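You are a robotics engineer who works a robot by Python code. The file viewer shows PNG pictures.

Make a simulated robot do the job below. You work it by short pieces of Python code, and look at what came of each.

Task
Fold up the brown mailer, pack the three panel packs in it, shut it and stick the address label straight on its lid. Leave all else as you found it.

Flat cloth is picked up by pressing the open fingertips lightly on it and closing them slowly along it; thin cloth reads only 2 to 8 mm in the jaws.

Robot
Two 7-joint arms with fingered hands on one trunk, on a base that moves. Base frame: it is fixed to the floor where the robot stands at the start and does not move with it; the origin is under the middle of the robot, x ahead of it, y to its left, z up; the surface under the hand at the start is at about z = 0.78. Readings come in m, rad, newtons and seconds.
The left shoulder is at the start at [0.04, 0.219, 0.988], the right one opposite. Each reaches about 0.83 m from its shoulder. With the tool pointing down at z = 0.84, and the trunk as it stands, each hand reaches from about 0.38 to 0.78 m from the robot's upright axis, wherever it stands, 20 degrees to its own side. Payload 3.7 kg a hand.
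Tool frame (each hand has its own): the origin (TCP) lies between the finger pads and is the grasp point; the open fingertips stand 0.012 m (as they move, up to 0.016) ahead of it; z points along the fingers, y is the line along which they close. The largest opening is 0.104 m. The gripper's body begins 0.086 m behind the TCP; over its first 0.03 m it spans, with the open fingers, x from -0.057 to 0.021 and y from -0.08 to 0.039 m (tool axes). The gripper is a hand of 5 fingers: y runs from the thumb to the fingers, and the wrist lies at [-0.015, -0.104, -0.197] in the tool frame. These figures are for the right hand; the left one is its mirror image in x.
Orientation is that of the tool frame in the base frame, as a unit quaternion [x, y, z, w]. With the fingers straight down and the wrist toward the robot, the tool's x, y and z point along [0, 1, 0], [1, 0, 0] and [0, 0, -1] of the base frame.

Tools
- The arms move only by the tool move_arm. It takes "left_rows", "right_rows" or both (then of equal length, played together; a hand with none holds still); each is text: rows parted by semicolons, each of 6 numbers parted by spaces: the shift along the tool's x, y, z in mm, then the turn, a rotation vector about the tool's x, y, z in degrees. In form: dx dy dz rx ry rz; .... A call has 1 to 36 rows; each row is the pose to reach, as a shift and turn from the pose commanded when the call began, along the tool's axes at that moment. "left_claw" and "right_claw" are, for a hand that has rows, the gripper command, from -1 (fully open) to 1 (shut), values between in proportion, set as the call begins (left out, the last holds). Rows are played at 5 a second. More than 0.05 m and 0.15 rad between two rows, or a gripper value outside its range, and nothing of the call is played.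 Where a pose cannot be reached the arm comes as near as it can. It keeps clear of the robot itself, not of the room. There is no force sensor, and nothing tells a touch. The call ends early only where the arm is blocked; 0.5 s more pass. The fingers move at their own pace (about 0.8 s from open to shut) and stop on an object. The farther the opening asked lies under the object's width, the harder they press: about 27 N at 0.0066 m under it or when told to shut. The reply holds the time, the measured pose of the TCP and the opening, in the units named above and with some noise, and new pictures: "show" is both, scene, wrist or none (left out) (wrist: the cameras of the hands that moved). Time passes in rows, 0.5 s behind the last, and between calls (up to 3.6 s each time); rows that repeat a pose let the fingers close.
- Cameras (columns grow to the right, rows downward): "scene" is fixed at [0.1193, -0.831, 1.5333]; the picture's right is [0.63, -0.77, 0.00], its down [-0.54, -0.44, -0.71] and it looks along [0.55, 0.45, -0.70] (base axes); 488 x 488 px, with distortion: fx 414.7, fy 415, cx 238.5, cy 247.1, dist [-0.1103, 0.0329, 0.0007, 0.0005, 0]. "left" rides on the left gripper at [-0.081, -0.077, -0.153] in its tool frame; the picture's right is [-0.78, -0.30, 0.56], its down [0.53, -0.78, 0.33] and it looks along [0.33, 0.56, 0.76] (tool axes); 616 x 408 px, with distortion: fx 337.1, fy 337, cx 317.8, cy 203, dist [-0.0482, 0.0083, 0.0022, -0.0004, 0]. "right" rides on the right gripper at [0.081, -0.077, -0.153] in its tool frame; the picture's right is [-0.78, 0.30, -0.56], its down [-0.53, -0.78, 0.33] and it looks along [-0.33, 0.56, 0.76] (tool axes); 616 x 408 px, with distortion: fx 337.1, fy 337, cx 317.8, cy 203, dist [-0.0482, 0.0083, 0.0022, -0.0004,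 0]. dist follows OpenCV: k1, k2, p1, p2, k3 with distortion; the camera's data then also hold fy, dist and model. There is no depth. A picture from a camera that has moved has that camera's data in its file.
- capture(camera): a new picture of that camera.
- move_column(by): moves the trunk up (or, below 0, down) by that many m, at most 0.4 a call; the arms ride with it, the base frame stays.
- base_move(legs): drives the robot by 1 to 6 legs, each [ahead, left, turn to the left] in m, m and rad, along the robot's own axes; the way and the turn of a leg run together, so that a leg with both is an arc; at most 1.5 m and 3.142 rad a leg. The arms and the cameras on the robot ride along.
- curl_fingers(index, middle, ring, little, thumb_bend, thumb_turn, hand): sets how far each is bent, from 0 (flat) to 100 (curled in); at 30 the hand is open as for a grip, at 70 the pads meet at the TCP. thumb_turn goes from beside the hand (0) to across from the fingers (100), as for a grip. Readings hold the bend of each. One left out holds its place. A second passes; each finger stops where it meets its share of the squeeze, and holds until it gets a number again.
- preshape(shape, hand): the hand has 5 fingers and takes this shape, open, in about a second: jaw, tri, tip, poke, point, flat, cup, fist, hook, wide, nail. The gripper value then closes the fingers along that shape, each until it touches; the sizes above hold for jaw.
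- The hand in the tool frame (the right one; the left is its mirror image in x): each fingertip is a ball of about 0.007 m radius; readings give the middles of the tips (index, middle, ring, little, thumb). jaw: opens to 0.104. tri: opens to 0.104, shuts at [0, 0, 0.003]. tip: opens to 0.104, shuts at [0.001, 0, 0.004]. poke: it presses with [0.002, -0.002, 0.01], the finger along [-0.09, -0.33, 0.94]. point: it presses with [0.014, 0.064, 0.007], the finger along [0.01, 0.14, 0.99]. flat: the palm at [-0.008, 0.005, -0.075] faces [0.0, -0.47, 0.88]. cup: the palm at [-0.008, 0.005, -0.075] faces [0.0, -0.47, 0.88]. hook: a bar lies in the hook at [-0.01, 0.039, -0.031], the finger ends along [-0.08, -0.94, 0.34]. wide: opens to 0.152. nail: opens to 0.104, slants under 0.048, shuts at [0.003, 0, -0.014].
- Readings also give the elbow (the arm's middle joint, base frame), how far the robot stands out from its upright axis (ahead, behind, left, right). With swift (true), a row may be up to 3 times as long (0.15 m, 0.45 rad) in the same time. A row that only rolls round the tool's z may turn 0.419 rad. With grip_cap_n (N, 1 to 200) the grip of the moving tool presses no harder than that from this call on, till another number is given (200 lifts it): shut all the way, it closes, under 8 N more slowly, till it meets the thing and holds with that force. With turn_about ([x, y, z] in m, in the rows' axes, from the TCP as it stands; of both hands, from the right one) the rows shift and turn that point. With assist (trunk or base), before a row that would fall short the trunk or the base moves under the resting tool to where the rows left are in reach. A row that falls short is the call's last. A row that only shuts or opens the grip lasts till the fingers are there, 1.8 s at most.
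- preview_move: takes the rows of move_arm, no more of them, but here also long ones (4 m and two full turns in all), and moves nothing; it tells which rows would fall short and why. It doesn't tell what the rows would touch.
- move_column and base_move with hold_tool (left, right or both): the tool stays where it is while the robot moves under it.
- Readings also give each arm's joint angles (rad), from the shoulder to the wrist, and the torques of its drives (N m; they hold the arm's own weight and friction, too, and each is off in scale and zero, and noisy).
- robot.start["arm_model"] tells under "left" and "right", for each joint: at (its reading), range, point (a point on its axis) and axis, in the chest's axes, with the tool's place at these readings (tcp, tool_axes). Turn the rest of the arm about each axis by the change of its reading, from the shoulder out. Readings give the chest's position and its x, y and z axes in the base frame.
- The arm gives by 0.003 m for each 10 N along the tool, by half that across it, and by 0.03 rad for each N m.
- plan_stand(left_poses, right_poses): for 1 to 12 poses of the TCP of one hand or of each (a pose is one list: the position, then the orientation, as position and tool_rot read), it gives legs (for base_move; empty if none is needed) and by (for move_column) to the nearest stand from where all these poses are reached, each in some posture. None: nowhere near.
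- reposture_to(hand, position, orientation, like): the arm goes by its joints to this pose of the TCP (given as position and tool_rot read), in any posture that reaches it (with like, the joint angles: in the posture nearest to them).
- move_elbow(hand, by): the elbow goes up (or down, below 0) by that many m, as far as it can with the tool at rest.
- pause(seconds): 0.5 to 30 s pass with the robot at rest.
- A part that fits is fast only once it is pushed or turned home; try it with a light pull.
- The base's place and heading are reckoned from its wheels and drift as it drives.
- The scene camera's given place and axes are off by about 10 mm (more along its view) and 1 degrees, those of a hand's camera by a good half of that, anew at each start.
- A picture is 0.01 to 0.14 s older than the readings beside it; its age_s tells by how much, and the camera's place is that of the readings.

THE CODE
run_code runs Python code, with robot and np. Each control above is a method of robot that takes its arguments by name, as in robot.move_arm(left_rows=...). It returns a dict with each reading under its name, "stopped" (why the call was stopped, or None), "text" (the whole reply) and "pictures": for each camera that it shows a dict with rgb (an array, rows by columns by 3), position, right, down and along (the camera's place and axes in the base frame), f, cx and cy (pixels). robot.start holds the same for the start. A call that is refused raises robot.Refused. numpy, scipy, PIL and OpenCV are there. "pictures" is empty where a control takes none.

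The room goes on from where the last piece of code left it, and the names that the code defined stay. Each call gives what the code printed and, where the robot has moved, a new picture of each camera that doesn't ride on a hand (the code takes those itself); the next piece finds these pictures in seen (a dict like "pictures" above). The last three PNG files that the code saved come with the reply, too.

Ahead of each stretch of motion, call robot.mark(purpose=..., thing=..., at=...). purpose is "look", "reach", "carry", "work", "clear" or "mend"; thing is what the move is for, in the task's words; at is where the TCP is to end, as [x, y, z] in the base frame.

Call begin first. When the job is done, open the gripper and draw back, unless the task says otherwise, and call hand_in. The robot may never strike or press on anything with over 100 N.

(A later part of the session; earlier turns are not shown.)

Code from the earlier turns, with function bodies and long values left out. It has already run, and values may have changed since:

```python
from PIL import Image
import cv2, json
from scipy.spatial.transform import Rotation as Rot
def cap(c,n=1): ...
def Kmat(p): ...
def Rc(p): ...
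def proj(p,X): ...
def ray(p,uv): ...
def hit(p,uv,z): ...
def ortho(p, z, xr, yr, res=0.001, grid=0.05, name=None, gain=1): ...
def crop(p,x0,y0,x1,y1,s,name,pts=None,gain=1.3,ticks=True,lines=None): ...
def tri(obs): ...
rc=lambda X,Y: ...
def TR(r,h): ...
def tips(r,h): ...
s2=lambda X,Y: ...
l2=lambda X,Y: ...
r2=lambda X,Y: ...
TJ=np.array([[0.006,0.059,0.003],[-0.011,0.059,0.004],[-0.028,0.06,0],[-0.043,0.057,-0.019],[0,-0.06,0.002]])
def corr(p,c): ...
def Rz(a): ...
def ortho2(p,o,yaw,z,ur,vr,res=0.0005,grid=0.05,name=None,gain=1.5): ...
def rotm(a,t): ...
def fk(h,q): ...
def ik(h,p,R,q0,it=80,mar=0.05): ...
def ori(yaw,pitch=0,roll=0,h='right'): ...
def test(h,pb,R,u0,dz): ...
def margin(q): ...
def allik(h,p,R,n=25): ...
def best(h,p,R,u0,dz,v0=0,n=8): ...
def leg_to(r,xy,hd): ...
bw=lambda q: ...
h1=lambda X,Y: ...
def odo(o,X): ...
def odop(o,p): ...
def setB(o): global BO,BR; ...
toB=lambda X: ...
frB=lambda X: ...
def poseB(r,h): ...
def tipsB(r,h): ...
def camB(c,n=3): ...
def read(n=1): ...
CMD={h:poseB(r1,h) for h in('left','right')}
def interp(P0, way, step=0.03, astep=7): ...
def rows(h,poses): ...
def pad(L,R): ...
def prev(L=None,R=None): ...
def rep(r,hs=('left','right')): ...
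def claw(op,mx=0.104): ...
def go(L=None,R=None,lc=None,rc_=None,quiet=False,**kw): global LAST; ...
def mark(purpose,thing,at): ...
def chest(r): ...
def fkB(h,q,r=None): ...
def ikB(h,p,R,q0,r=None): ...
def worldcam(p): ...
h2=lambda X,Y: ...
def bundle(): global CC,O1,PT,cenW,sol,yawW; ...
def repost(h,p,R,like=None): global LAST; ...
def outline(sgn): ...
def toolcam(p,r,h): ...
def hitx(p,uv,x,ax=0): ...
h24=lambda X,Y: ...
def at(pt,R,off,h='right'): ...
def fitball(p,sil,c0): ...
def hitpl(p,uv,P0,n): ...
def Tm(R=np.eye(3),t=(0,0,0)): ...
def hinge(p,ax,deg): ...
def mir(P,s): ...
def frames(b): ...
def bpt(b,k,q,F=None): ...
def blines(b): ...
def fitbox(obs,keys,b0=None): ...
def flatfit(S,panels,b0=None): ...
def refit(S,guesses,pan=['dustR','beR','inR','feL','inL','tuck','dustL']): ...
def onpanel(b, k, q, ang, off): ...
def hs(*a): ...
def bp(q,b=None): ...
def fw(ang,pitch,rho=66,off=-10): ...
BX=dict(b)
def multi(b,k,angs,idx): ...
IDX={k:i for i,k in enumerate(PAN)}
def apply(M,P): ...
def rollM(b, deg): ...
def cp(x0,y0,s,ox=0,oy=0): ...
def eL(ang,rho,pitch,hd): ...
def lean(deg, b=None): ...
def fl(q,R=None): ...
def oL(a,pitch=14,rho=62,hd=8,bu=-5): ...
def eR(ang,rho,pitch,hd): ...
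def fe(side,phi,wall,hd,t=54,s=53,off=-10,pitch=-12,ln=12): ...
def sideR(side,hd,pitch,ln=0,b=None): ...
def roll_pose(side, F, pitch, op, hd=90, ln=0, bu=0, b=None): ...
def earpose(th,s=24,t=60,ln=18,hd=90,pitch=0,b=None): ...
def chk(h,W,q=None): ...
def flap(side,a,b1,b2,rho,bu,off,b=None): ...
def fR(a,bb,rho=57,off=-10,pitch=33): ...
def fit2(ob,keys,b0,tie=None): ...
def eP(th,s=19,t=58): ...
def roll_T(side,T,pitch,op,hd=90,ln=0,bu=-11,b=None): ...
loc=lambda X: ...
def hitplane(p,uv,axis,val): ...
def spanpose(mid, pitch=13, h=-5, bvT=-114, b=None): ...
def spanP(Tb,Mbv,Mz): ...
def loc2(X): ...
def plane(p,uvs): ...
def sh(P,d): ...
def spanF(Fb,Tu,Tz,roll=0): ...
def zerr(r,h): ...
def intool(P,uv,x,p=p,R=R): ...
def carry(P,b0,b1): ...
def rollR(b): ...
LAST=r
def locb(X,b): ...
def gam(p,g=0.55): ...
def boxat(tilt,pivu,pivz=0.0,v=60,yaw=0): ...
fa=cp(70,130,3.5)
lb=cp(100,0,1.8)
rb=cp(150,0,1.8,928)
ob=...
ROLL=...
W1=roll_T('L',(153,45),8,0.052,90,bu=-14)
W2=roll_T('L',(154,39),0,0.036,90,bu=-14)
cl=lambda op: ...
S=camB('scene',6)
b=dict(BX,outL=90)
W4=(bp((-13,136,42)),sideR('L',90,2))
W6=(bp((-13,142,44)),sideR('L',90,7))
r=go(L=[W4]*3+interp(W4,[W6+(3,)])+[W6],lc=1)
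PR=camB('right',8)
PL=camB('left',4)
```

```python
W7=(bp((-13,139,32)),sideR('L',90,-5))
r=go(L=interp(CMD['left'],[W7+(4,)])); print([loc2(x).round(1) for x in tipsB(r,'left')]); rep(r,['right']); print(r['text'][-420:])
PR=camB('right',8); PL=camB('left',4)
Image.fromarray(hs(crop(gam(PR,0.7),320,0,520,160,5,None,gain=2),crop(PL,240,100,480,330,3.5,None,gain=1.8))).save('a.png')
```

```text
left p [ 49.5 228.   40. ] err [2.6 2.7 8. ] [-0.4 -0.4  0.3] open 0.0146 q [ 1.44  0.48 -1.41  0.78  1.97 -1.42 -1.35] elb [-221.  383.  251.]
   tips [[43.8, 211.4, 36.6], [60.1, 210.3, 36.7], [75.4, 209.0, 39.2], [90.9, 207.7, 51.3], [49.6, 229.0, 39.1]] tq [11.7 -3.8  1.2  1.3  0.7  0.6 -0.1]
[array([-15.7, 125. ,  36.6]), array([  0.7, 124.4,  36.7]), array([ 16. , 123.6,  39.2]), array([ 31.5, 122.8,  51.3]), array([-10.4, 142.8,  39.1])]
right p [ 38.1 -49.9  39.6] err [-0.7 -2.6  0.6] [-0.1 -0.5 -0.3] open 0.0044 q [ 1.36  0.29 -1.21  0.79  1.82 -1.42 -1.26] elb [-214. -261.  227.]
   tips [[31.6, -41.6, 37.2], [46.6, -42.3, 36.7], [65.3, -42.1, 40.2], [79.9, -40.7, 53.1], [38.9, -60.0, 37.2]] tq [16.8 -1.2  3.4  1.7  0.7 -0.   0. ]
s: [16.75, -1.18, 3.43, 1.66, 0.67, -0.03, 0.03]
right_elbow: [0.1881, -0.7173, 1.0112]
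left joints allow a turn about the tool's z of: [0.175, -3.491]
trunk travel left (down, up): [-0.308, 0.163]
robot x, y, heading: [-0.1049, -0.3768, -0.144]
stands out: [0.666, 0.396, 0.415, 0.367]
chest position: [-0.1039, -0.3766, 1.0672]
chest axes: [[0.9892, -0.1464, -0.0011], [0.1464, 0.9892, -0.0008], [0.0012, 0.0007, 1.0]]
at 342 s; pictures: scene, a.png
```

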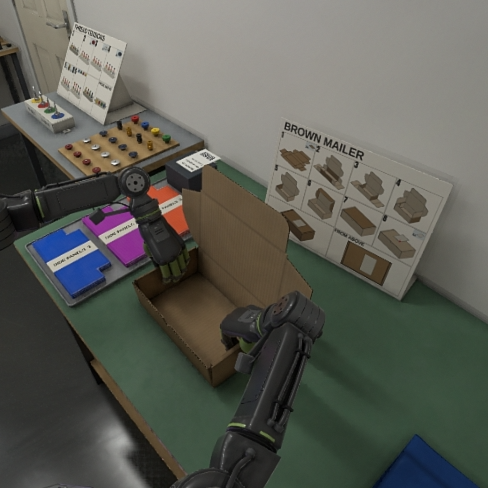

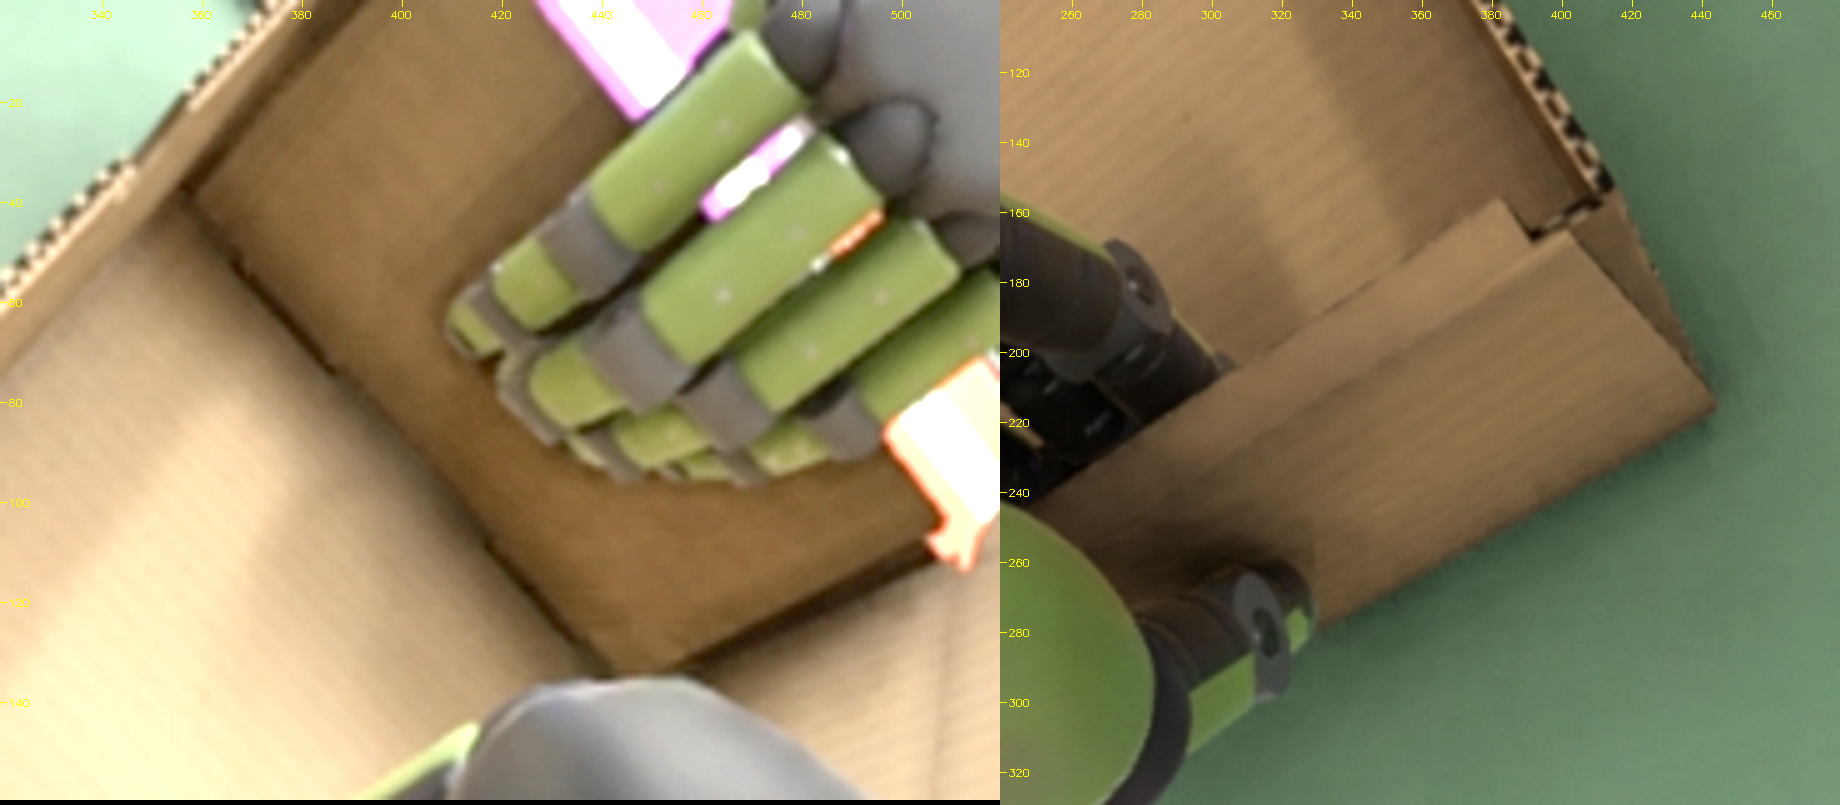

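```python
W8=(bp((-13,137,23)),sideR('L',90,-16))
r=go(L=interp(CMD['left'],[W8+(4,)])); print([loc2(x).round(1) for x in tipsB(r,'left')]); rep(r,['right'])
PR=camB('right',8); PL=camB('left',4)
Image.fromarray(hs(crop(gam(PR,0.7),320,0,520,160,5,None,gain=2),crop(PL,240,100,480,330,3.5,None,gain=1.8))).save('a.png')
```

```text
left p [ 50.1 225.8  36.9] err [ 3.3  2.5 13.9] [-0.7 -0.7  0.3] open 0.0163 q [ 1.49  0.44 -1.49  0.82  1.84 -1.42 -1.24] elb [-216.  365.  265.]
   tips [[45.0, 211.7, 31.8], [60.6, 210.3, 32.1], [76.4, 209.7, 33.9], [90.9, 203.6, 43.9], [50.5, 228.8, 36.3]] tq [ 4.  -4.9 -1.8  1.2 -0.   0.7 -0.2]
[array([-14.5, 125.3,  31.8]), array([  1.2, 124.4,  32.1]), array([ 17. , 124.4,  33.9]), array([ 31.7, 118.7,  43.9]), array([ -9.5, 142.6,  36.3])]
right p [ 37.2 -51.4  40.5] err [-1.7 -4.1  1.5] [ 0.1 -0.6 -0.3] open 0.0042 q [ 1.36  0.29 -1.21  0.78  1.82 -1.42 -1.26] elb [-214. -258.  224.]
   tips [[30.7, -43.0, 38.1], [46.9, -44.1, 36.4], [64.4, -43.6, 41.1], [78.9, -42.2, 54.1], [37.9, -61.5, 38.0]] tq [16.7 -0.2  3.4  2.   0.6 -0.4  0.1]
at 343 s; pictures: scene, a.png
```

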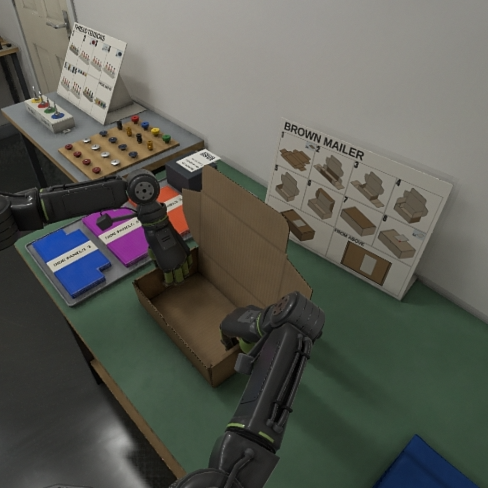

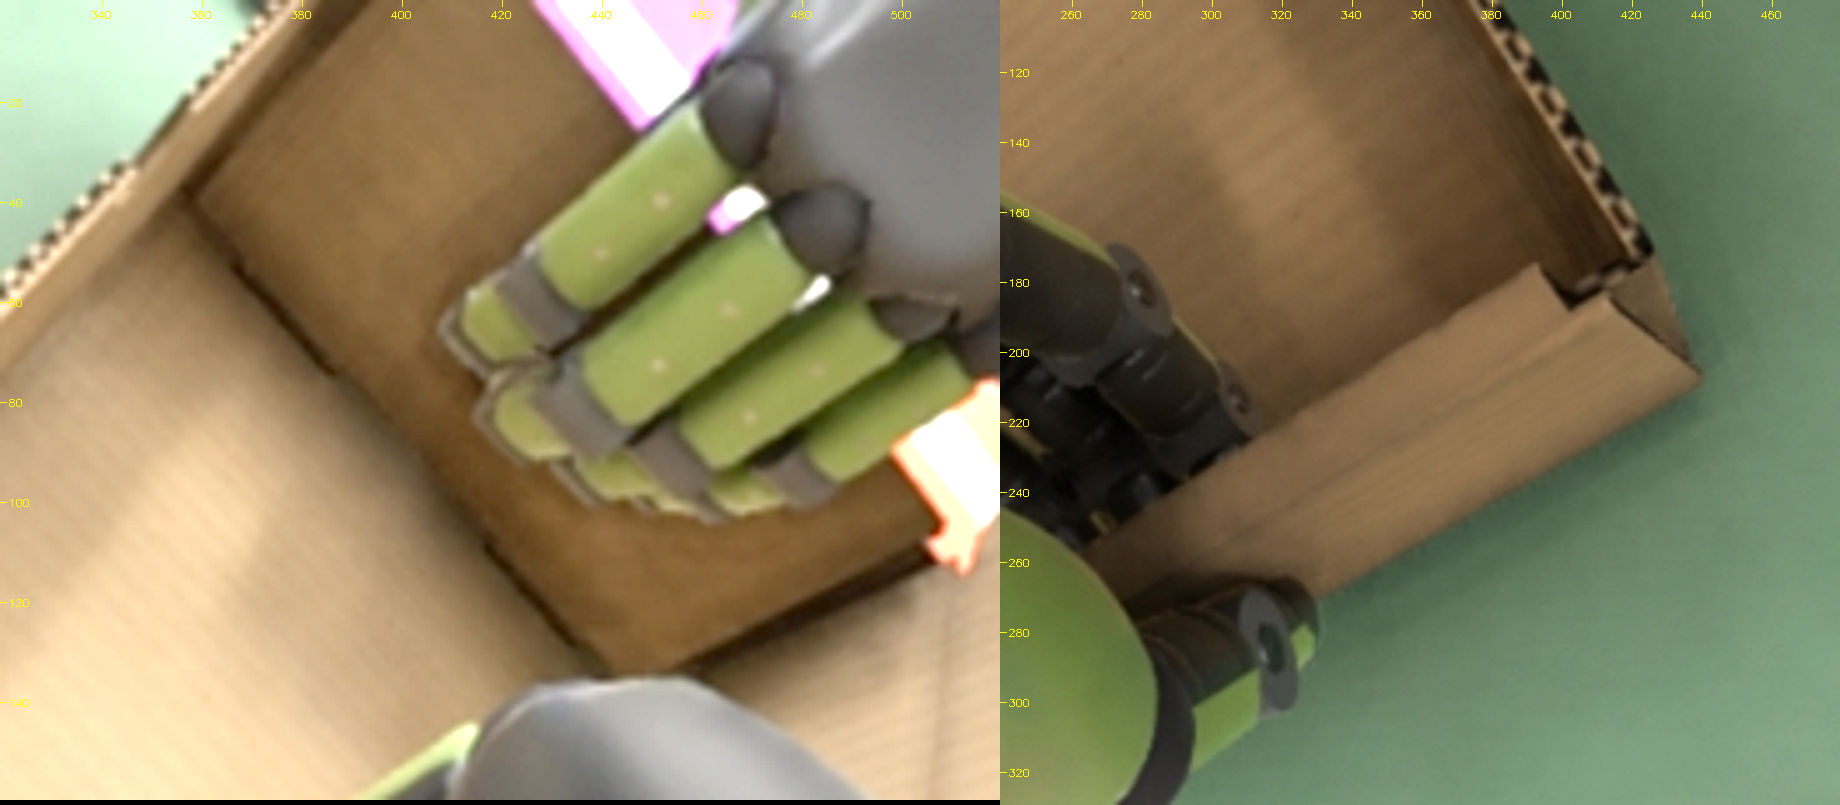

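```python
W9=(bp((-13,134,38)),sideR('L',90,-8))
r=go(L=interp(CMD['left'],[W9+(2,)]),quiet=True)
r=go(L=[W9,W9],lc=cl(0.036)); print([loc2(x).round(1) for x in tipsB(r,'left')]); rep(r,['right'])
PR=camB('right',8); PL=camB('left',4)
Image.fromarray(hs(crop(gam(PR,0.7),320,0,520,160,5,None,gain=2),crop(PL,240,100,480,330,3.5,None,gain=1.8))).save('a.png')
```

```text
left p [ 48.5 221.   37.4] err [ 1.8  0.7 -0.6] [ 0.4 -0.1  0.2] open 0.0366 q [ 1.46  0.47 -1.45  0.82  1.93 -1.4  -1.3 ] elb [-219.  376.  259.]
   tips [[42.4, 196.0, 29.8], [58.5, 194.7, 29.8], [76.0, 195.5, 34.5], [89.9, 191.1, 45.2], [48.9, 247.7, 38.3]] tq [17.9  2.1  3.1 -0.2  0.5 -0.  -0.2]
[array([-16.5, 109.5,  29.8]), array([ -0.4, 108.8,  29.8]), array([ 17.1, 110.2,  34.5]), array([ 31.1, 106.2,  45.2]), array([-11.7, 161.5,  38.3])]
right p [ 39.1 -50.9  40.4] err [ 0.3 -3.6  1.4] [ 0.  -0.3 -0.5] open 0.0041 q [ 1.35  0.3  -1.21  0.8   1.82 -1.41 -1.25] elb [-211. -259.  228.]
   tips [[31.3, -43.9, 37.8], [48.5, -43.4, 37.8], [65.2, -43.4, 40.8], [81.0, -41.8, 53.8], [40.0, -61.9, 37.4]] tq [16.4 -0.5  3.4  1.7  0.4  0.  -0. ]
at 345 s; pictures: scene, a.png
```

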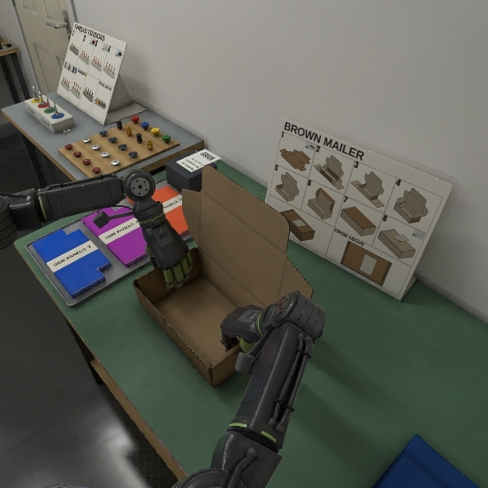

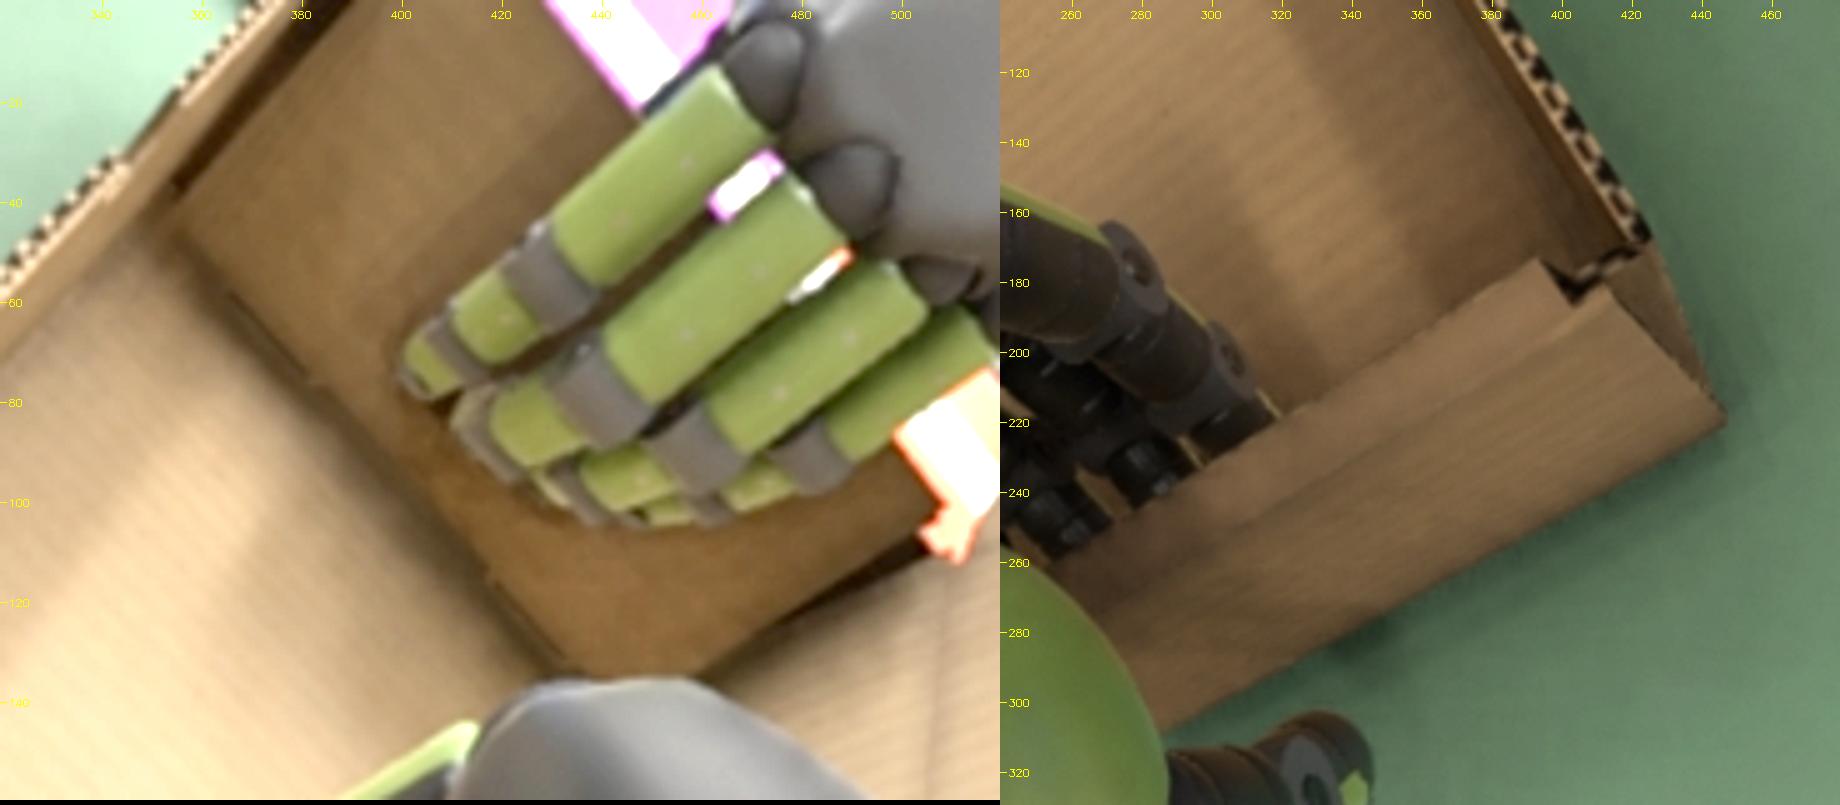

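```python
S=camB('scene',8); PL=camB('left',4); PR=camB('right',4)
def shake(h,psi,tau,rho=0,b=None):
    # side-on hand: z points inward (turned psi toward the robot, tau down), y away from the robot; rho rolls about the box's v (fingers up)
    b=b or BX; sg=1 if h=='right' else -1; p,t=np.radians([psi,tau])
    z=np.array([-np.sin(p)*np.cos(t),sg*np.cos(p)*np.cos(t),-np.sin(t)]); y=np.array([np.cos(p),sg*np.sin(p),0]); x=np.cross(y,z)
    return Rz(np.radians(b['yaw']))@rotm([0,1,0],-np.radians(rho))@np.array([x,y,z]).T
Rs=shake('right',10.5,14)
Hb=at(bp((99,-126,66)),Rs,TJ[0])
print([loc2(Hb[0]+Rs@t).round(1) for t in TJ],'wrist',((Hb[0]+Rs@[-0.015,-0.104,-0.197])*1000).round(0))
R0=CMD['right']
H0=sh(Hb,(-50,-45,22)); H1=sh(Hb,(-25,-36,2)); H2=sh(Hb,(0,-24,0))
Rmid=(R0[0]+[-0.012,-0.045,0.062],Rot.from_rotvec(Rot.from_matrix(Rs@R0[1].T).as_rotvec()*0.3).as_matrix()@R0[1])
Rp=interp(R0,[(R0[0]+[0,0.003,0.02],R0[1],1),(R0[0]+[0,0,0.06],R0[1],1),Rmid+(4,),H0+(10,),H1+(1,),H2+(1,)])
print(len(Rp)); chk('right',Rp[1::2]+[Hb]); prev(R=Rp+[Hb])
for P in Rp[1::2]: print([loc2(P[0]+P[1]@t).round(0).tolist() for t in TJ[[0,3,4]]])
crop(S,90,150,340,400,4,'a.png',gain=1.7,lines=blines(dict(BX,outL=90,topL=80,inL=85)))
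```

```text
[array([  99., -126.,   66.]), array([  99.6, -129.1,   49.3]), array([ 102. , -136.8,   33.7]), array([ 103.1, -159. ,   23.8]), array([ -17.6, -150.1,   60.4])] wrist [  19. -265.   94.]
18
[ 39. -47.  99.] [ 1.45  0.29 -1.19  0.79  1.85 -1.5  -1.21] e 0.0000 m 0.51 elb [-205. -258.  257.]
[ 33. -70. 100.] [ 1.4   0.36 -1.13  0.76  1.95 -1.5  -1.07] e 0.0002 m 0.50 elb [-213. -279.  243.]
[ 27. -92. 101.] [ 1.33  0.44 -1.06  0.77  2.05 -1.48 -0.91] e 0.0000 m 0.53 elb [-225. -306.  226.]
[ 30. -94.  97.] [ 1.26  0.48 -1.01  0.77  2.13 -1.41 -0.75] e 0.0000 m 0.60 elb [-234. -316.  209.]
[ 33. -95.  94.] [ 1.17  0.53 -0.97  0.83  2.21 -1.3  -0.58] e 0.0000 m 0.66 elb [-249. -331.  188.]
[ 35. -97.  90.] [ 1.07  0.59 -0.93  0.94  2.27 -1.15 -0.39] e 0.0000 m 0.59 elb [-269. -349.  167.]
[ 38. -98.  87.] [ 0.97  0.66 -0.9   1.07  2.33 -0.97 -0.2 ] e 0.0002 m 0.53 elb [-292. -366.  149.]
[  41. -100.   83.] [ 0.87  0.72 -0.9   1.21  2.37 -0.76  0.01] e 0.0002 m 0.49 elb [-316. -382.  136.]
[ 92. -80.  61.] [ 0.97  0.5  -0.89  0.84  2.37 -0.88 -0.12] e 0.0001 m 0.50 elb [-270. -324.  136.]
[ 93. -56.  61.] [ 0.97  0.47 -0.91  0.86  2.35 -0.82 -0.1 ] e 0.0000 m 0.51 elb [-268. -316.  134.]
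every row is in reach
right fingertips at the last pose, as now bent (base frame): [[0.526, -0.554, 0.851], [0.526, -0.558, 0.835], [0.524, -0.565, 0.819], [0.524, -0.581, 0.808], [0.508, -0.556, 0.844]]
[[-26.0, -76.0, 96.0], [22.0, -71.0, 118.0], [-4.0, -193.0, 97.0]]
[[-20.0, -97.0, 106.0], [32.0, -104.0, 119.0], [-22.0, -215.0, 90.0]]
[[-13.0, -122.0, 114.0], [38.0, -140.0, 116.0], [-40.0, -234.0, 86.0]]
[[3.0, -128.0, 114.0], [49.0, -154.0, 106.0], [-49.0, -230.0, 80.0]]
[[17.0, -137.0, 111.0], [56.0, -169.0, 93.0], [-58.0, -223.0, 77.0]]
[[30.0, -147.0, 106.0], [59.0, -183.0, 78.0], [-64.0, -214.0, 76.0]]
[[41.0, -159.0, 98.0], [58.0, -195.0, 62.0], [-67.0, -205.0, 78.0]]
[[49.0, -171.0, 88.0], [53.0, -204.0, 46.0], [-68.0, -195.0, 82.0]]
[[99.0, -150.0, 66.0], [103.0, -183.0, 24.0], [-18.0, -174.0, 60.0]]
at 345 s; pictures: scene, a.png
```

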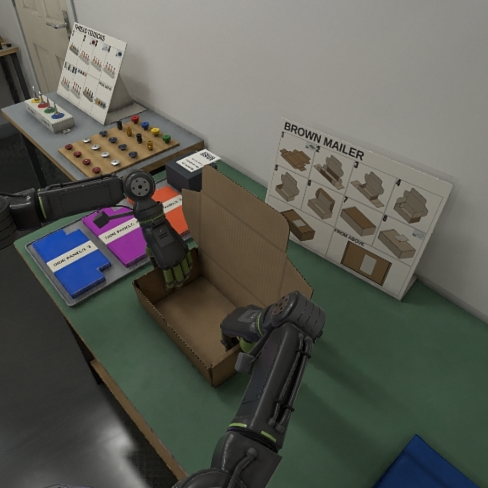

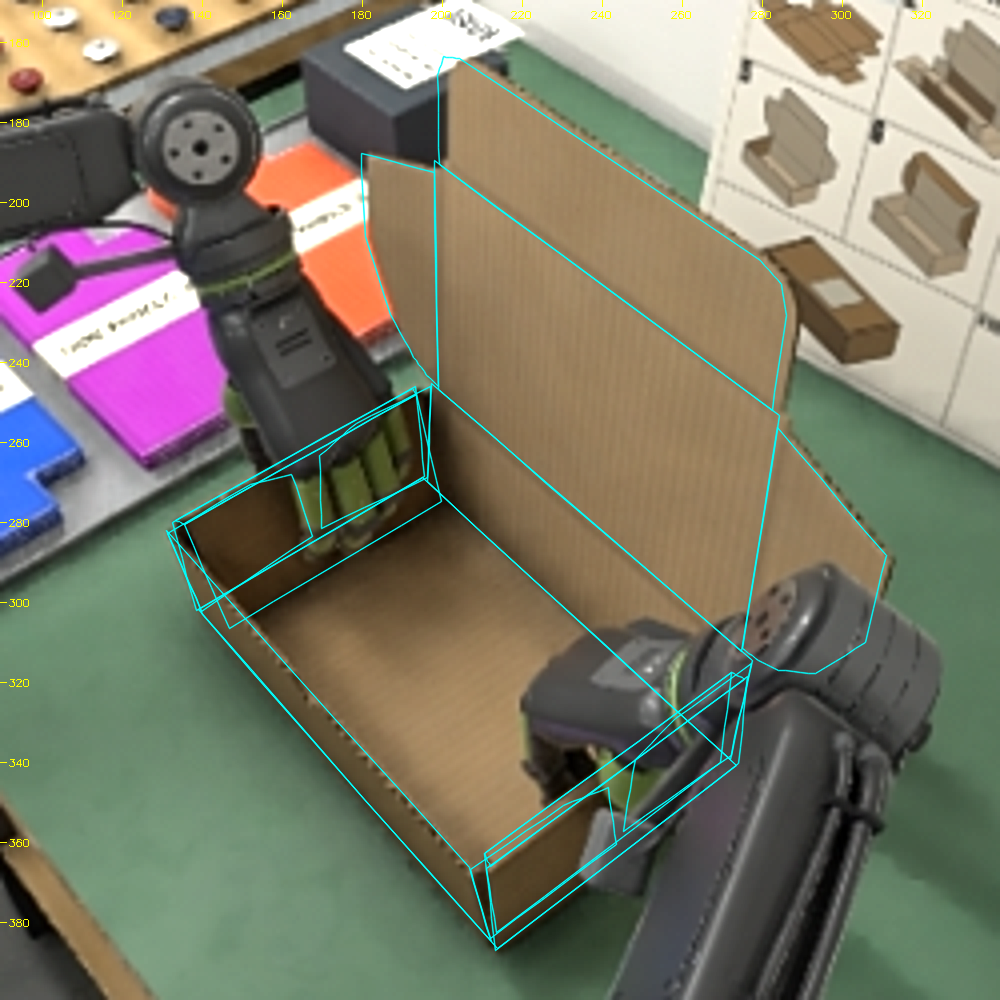

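```python
W4=(bp((-13,135,41)),sideR('L',90,1)); W6=(bp((-13,141,44)),sideR('L',90,7)); W7=(bp((-13,138,41)),sideR('L',90,5))
r=go(L=[(bp((-13,134,40)),sideR('L',90,-3)),W4,W4]+interp(W4,[W6+(3,)]),lc=1); print([loc2(x).round(1) for x in tipsB(r,'left')])
r=go(L=[W7],grip_cap_n=9); print([loc2(x).round(1) for x in tipsB(r,'left')]); rep(r,['right'])
PR=camB('right',8); PL=camB('left',4); S=camB('scene',6)
Image.fromarray(hs(crop(gam(PR,0.7),320,0,520,160,5,None,gain=2),crop(PL,240,100,480,330,3.5,None,gain=1.8))).save('a.png')
```

```text
left p [ 48.6 228.1  42. ] err [ 1.7  0.8 -2. ] [-0.  -0.1 -0. ] open 0.0148 q [ 1.38  0.51 -1.29  0.7   2.09 -1.46 -1.48] elb [-227.  387.  236.]
   tips [[42.1, 202.8, 41.1], [58.5, 201.9, 41.2], [75.9, 204.2, 45.0], [89.7, 206.3, 56.5], [48.4, 233.4, 37.9]] tq [18.6  4.4  2.9 -0.1  0.7  0.1 -0.1]
[array([-17. , 116.4,  41.1]), array([ -0.6, 116. ,  41.2]), array([ 16.7, 118.9,  45. ]), array([ 30.4, 121.4,  56.5]), array([-11.7, 147.1,  37.9])]
left p [ 50.5 226.4  40.4] err [ 3.6  2.1 -0.6] [ 0.3 -0.1 -0.1] open 0.0177 q [ 1.39  0.5  -1.31  0.71  2.06 -1.44 -1.45] elb [-223.  386.  238.]
   tips [[44.4, 206.2, 37.8], [60.7, 205.8, 39.9], [77.0, 204.2, 42.3], [92.0, 206.2, 54.3], [48.6, 230.1, 39.2]] tq [18.2 -0.1  3.   1.8  1.6  0.  -0.1]
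[array([-14.9, 119.8,  37.8]), array([  1.4, 120. ,  39.9]), array([ 17.7, 118.9,  42.3]), array([ 32.7, 121.4,  54.3]), array([-11.4, 143.8,  39.2])]
right p [ 37.8 -50.   40.9] err [-1.  -2.7  1.9] [ 0.  -0.3 -0.3] open 0.0041 q [ 1.35  0.3  -1.21  0.8   1.82 -1.41 -1.26] elb [-211. -263.  230.]
   tips [[30.0, -43.0, 38.3], [47.1, -42.5, 38.3], [64.2, -42.2, 39.4], [79.6, -40.8, 54.3], [37.5, -60.7, 38.1]] tq [16.5 -0.4  3.3  1.4  0.4  0.   0. ]
at 348 s; pictures: scene, a.png
```

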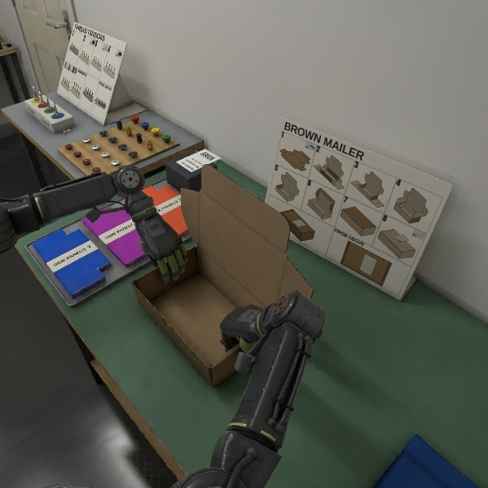

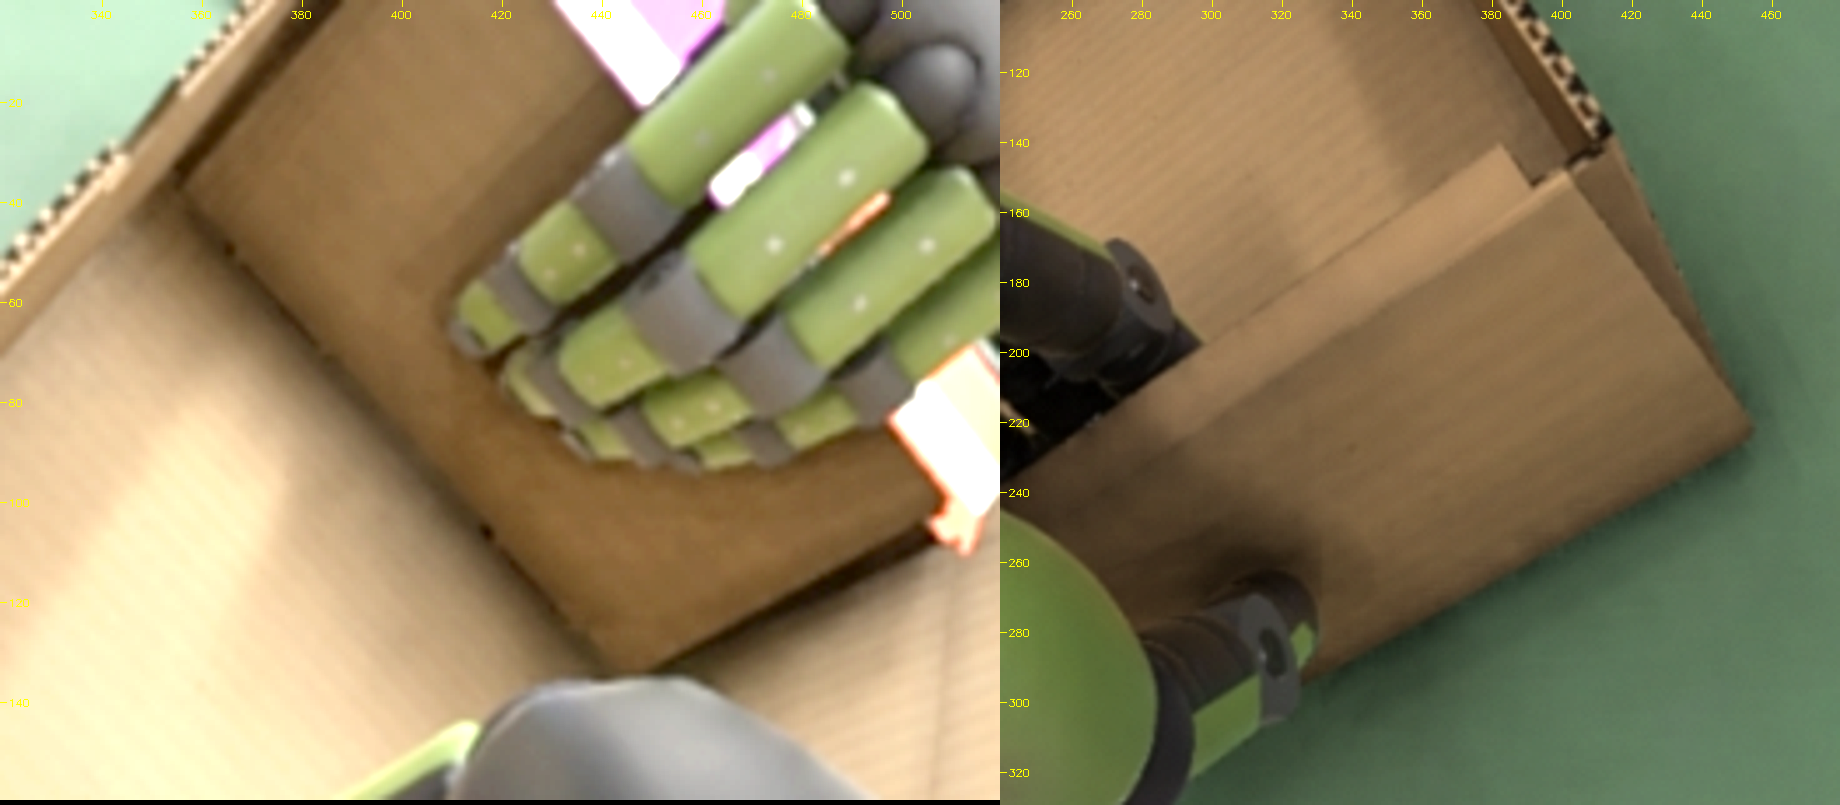

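```python
PR=camB('right',30); PL=camB('left',30)
def foot(P,sg,gain):
    us=np.arange(-95,95,0.125); ws=np.arange(112,156,0.125); UU,WW=np.meshgrid(us,ws)
    X=bpt(BX,'base',np.c_[UU.ravel(),sg*WW.ravel(),0*UU.ravel()]); uv=proj(P,X).reshape(UU.shape+(2,)).astype(np.float32)
    a=cv2.remap(P['rgb'].astype(np.float32),uv[...,0],uv[...,1],cv2.INTER_CUBIC)[::-1]
    a=np.clip(255*(np.clip(a,0,255)/255)**0.7*gain,0,255).astype(np.uint8).copy()
    for w in range(115,156,5): cv2.putText(a,str(w),(0,int((156-w)*8)+4),0,0.4,(255,255,0),1)
    for u in range(-80,81,20): cv2.putText(a,str(u),(int((u+95)*8)-8,12),0,0.4,(255,255,0),1)
    return a
Image.fromarray(np.vstack([foot(PR,1,2.2),foot(PL,-1,1.7)])).save('a.png')
print(loc2(PR['position']),loc2(PL['position']))
```

```text
[ -85.729 -224.999  193.79 ] [-89.939 222.827 185.307]
at 348 s; pictures: a.png
```

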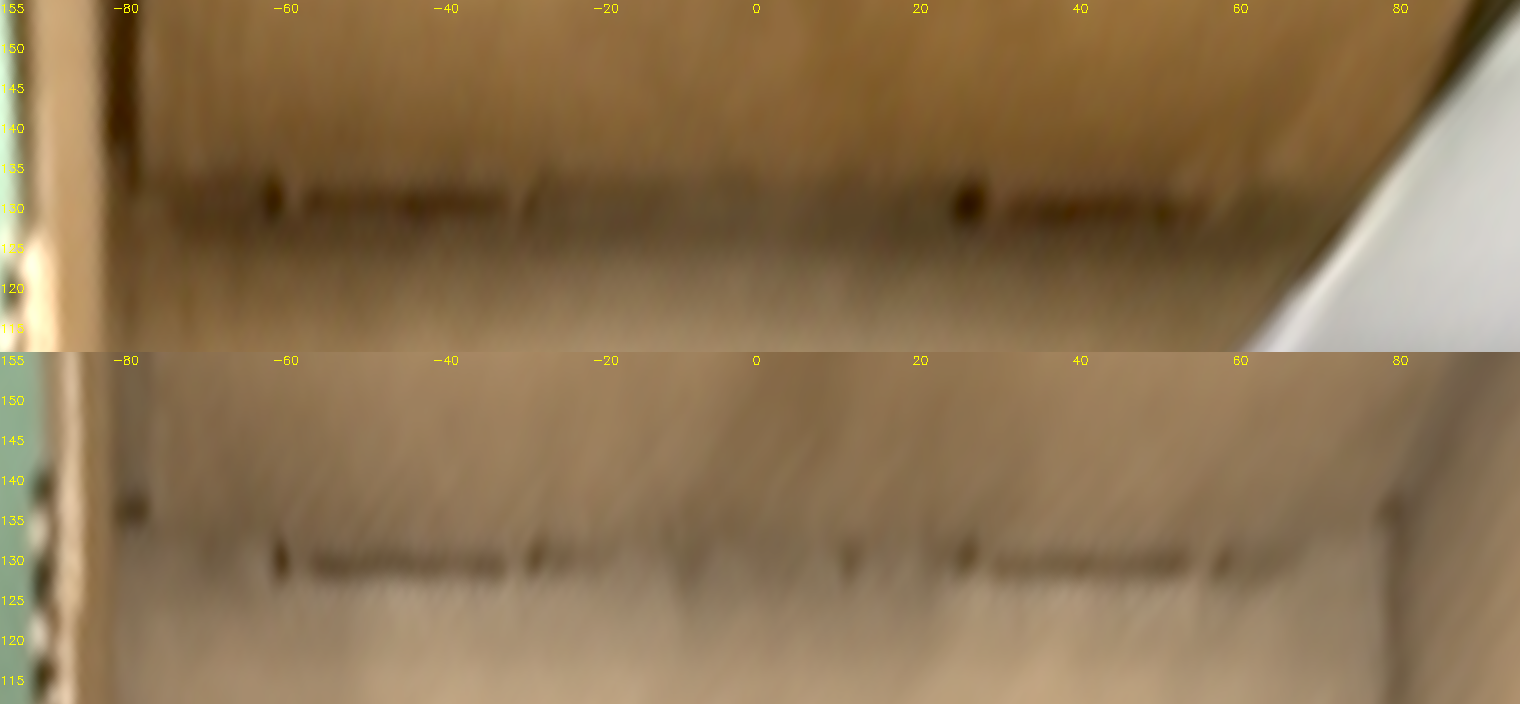

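```python
W8=(bp((-13,137,32)),sideR('L',90,-4))
r=go(L=interp(CMD['left'],[W8+(3,)]),grip_cap_n=12); print([loc2(x).round(1) for x in tipsB(r,'left')])
PR=camB('right',20); a1=foot(PR,1,2.2)
W9=(bp((-13,134,35)),sideR('L',90,-4))
r=go(L=[W9,W9],lc=cl(0.036)); print([loc2(x).round(1) for x in tipsB(r,'left')])
PR=camB('right',20); a2=foot(PR,1,2.2)
Image.fromarray(np.vstack([a1,a2])).save('a.png')
crop(gam(PR,0.7),320,0,520,160,5,'b.png',gain=2)
```

```text
left p [ 49.4 226.2  36. ] err [2.6 2.9 4. ] [-0.2 -0.5  0.3] open 0.0147 q [ 1.42  0.48 -1.38  0.78  1.95 -1.41 -1.35] elb [-224.  379.  246.]
   tips [[42.8, 209.0, 32.4], [59.4, 206.9, 31.8], [75.4, 206.6, 34.9], [91.0, 204.6, 47.3], [48.9, 228.1, 35.0]] tq [13.1 -3.7  1.7  1.9  1.1  0.4 -0.2]
[array([-16.6, 122.6,  32.4]), array([  0.1, 121. ,  31.8]), array([ 16.1, 121.2,  34.9]), array([ 31.7, 119.7,  47.3]), array([-11.1, 141.9,  35. ])]
left p [ 49.8 220.4  33.7] err [ 3.1  0.1 -1.3] [ 0.  -0.4  0.3] open 0.0458 q [ 1.42  0.48 -1.38  0.8   1.95 -1.4  -1.34] elb [-223.  381.  248.]
   tips [[43.2, 186.6, 28.1], [59.4, 189.3, 27.5], [76.1, 193.1, 31.7], [91.0, 190.2, 43.8], [50.8, 247.5, 33.7]] tq [17.   3.2  2.7  1.   0.6  0.  -0.1]
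[array([-15.5, 100.2,  28.1]), array([  0.7, 103.5,  27.5]), array([ 17.2, 107.8,  31.7]), array([ 32.2, 105.3,  43.8]), array([ -9.8, 161.3,  33.7])]
at 350 s; pictures: scene, a.png, b.png
```

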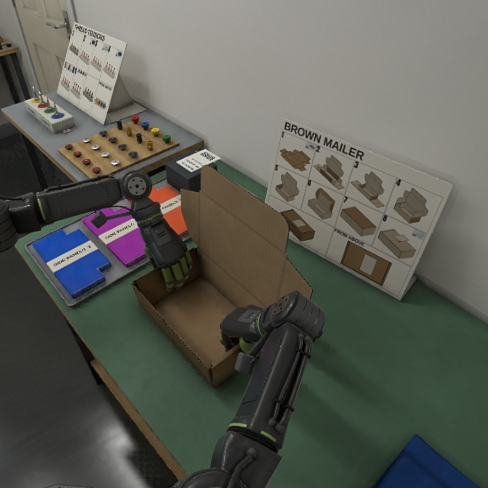

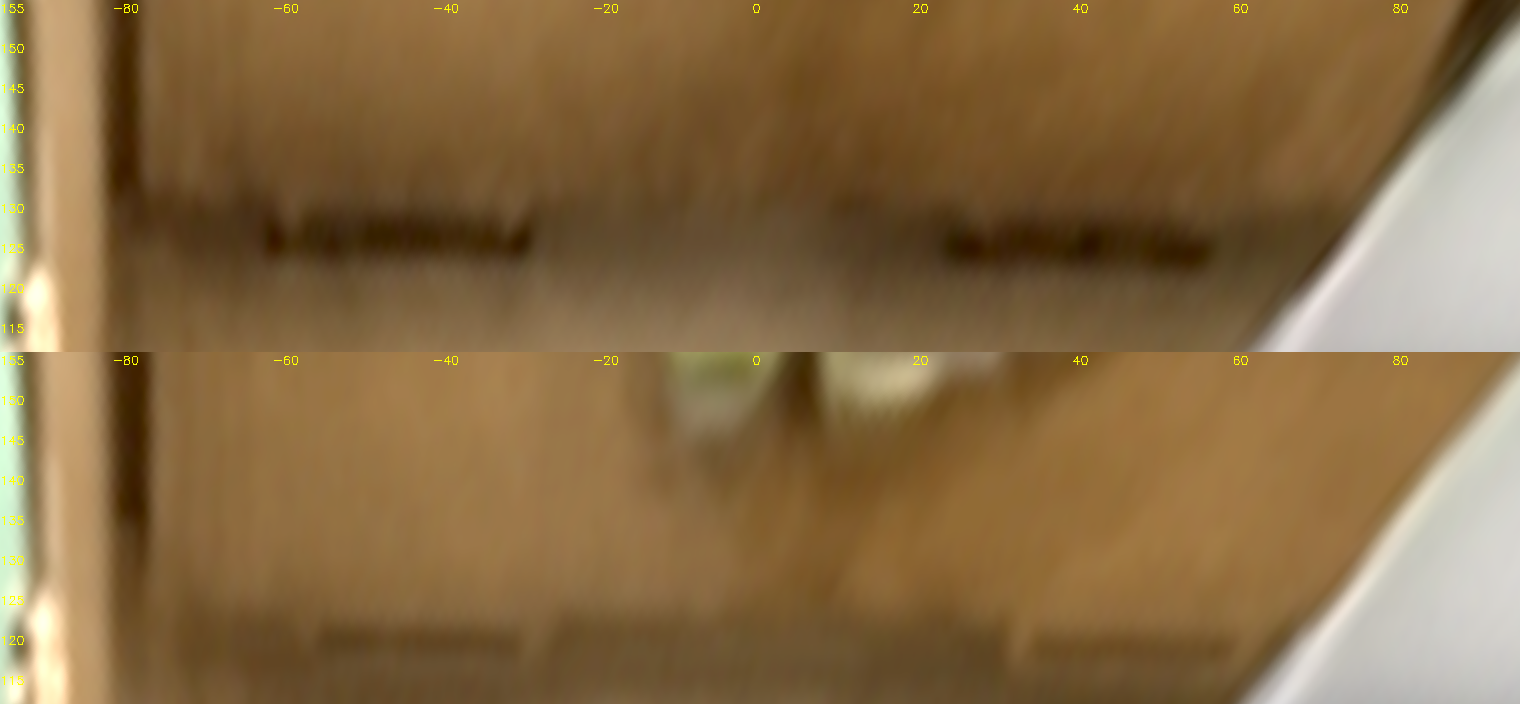

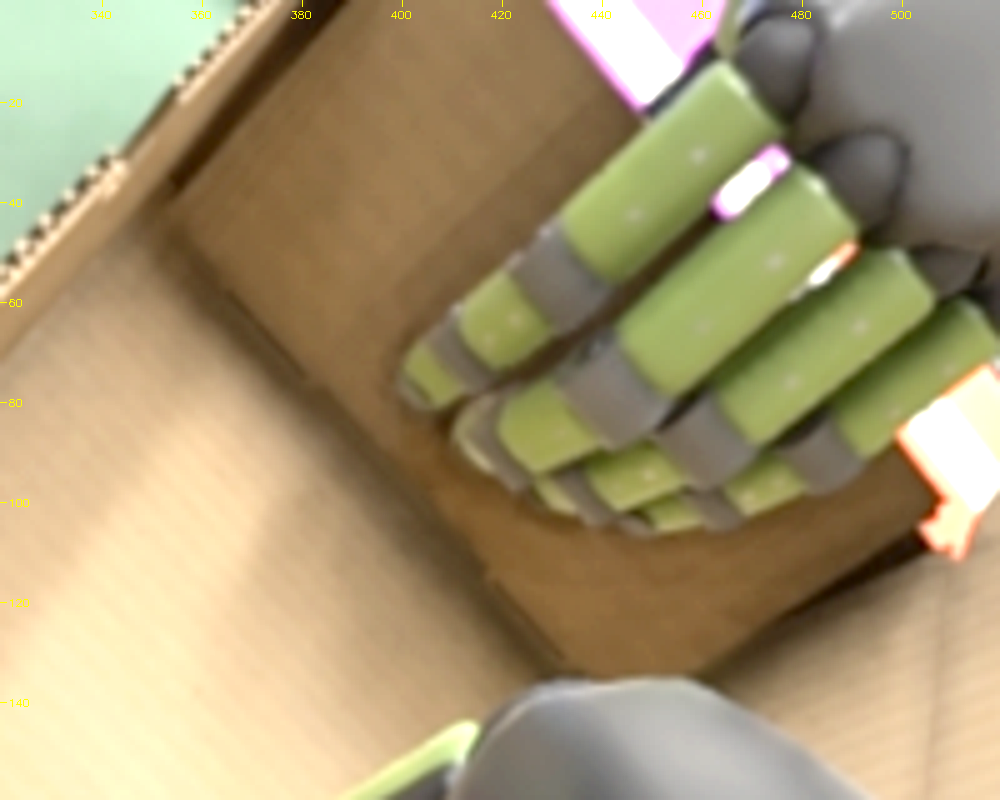

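```python
BX['v']-=2
W4=(bp((-1,136,41)),sideR('L',90,1)); W6=(bp((-1,143,44)),sideR('L',90,7)); W7=(bp((-1,140,38)),sideR('L',90,2))
r=go(L=[(bp((-1,135,39)),sideR('L',90,-2))],quiet=True)
r=go(L=[W4,W4,W4]+interp(W4,[W6+(3,)]),lc=1,grip_cap_n=200); print([loc2(x).round(1) for x in tipsB(r,'left')])
r=go(L=[W7],grip_cap_n=14); print([loc2(x).round(1) for x in tipsB(r,'left')])
PR=camB('right',12); a1=foot(PR,1,2.2)
R0=CMD['right']
Rmid=(bp((-75,10,135)),ori(BX['yaw']+45,15))
Rp=interp(R0,[(R0[0]+[0,0.002,0.004],R0[1],2),(R0[0]+[0,0.002,0.066],R0[1],2),Rmid+(7,)])
r=go(R=Rp[:4],rc_=claw(0.04))
S=camB('scene',4); PL=camB('left',4); rep(r,['left'])
Image.fromarray(a1).save('a.png'); crop(S,90,150,340,400,4,'b.png',gain=1.7,lines=blines(dict(BX,outL=90,topL=90,inL=90)))
```

```text
left p [ 61.1 228.   44.5] err [2.1 1.  0.5] [ 0.2 -0.  -0. ] open 0.0159 q [ 1.4   0.42 -1.26  0.53  2.05 -1.51 -1.54] elb [-215.  365.  244.]
   tips [[54.9, 210.0, 43.9], [71.5, 208.6, 44.2], [88.5, 207.5, 47.9], [103.3, 206.3, 58.7], [60.4, 228.2, 44.8]] tq [19.  -2.1  2.9  2.6  2.2  0.1 -0. ]
[array([ -4.6, 126. ,  43.9]), array([ 12. , 125.1,  44.2]), array([ 29.1, 124.6,  47.9]), array([ 43.9, 123.8,  58.7]), array([  0.3, 144.3,  44.8])]
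left p [ 61.8 223.9  37. ] err [ 2.8 -0.  -1. ] [0.  0.1 0.2] open 0.0148 q [ 1.4   0.42 -1.3   0.6   2.   -1.47 -1.48] elb [-215.  362.  244.]
   tips [[56.1, 206.7, 34.9], [71.9, 204.5, 35.8], [89.7, 203.7, 37.9], [104.2, 204.1, 49.7], [61.0, 225.4, 36.2]] tq [18.6 -3.   2.8  3.   2.2  0.1 -0.1]
[array([ -3.3, 122.7,  34.9]), array([ 12.6, 121. ,  35.8]), array([ 30.4, 120.8,  37.9]), array([ 44.9, 121.7,  49.7]), array([  1. , 141.5,  36.2])]
right p [ 38.6 -47.  104.6] err [-0.2 -1.7 -0.4] [-0.1 -0.4 -0.3] open 0.0408 q [ 1.45  0.3  -1.17  0.82  1.83 -1.5  -1.18] elb [-205. -262.  258.]
   tips [[29.1, -21.0, 100.7], [47.4, -20.1, 101.7], [62.2, -18.2, 103.7], [78.4, -13.1, 116.9], [41.1, -75.9, 101.9]] tq [18.2 -0.7  4.5  1.7  0.8  0.3  0. ]
left p [ 61.6 221.5  37.6] err [ 2.7 -2.5 -0.4] [-0.2 -0.1  0.1] open 0.0113 q [ 1.4   0.42 -1.3   0.6   2.   -1.47 -1.47] elb [-215.  362.  244.]
   tips [[54.8, 203.2, 34.5], [73.0, 202.3, 35.7], [87.6, 202.2, 39.9], [104.2, 202.3, 50.5], [60.9, 222.0, 35.4]] tq [18.6  1.1  2.5  1.3  1.1  0.1 -0.1]
at 356 s; pictures: scene, a.png, b.png
```

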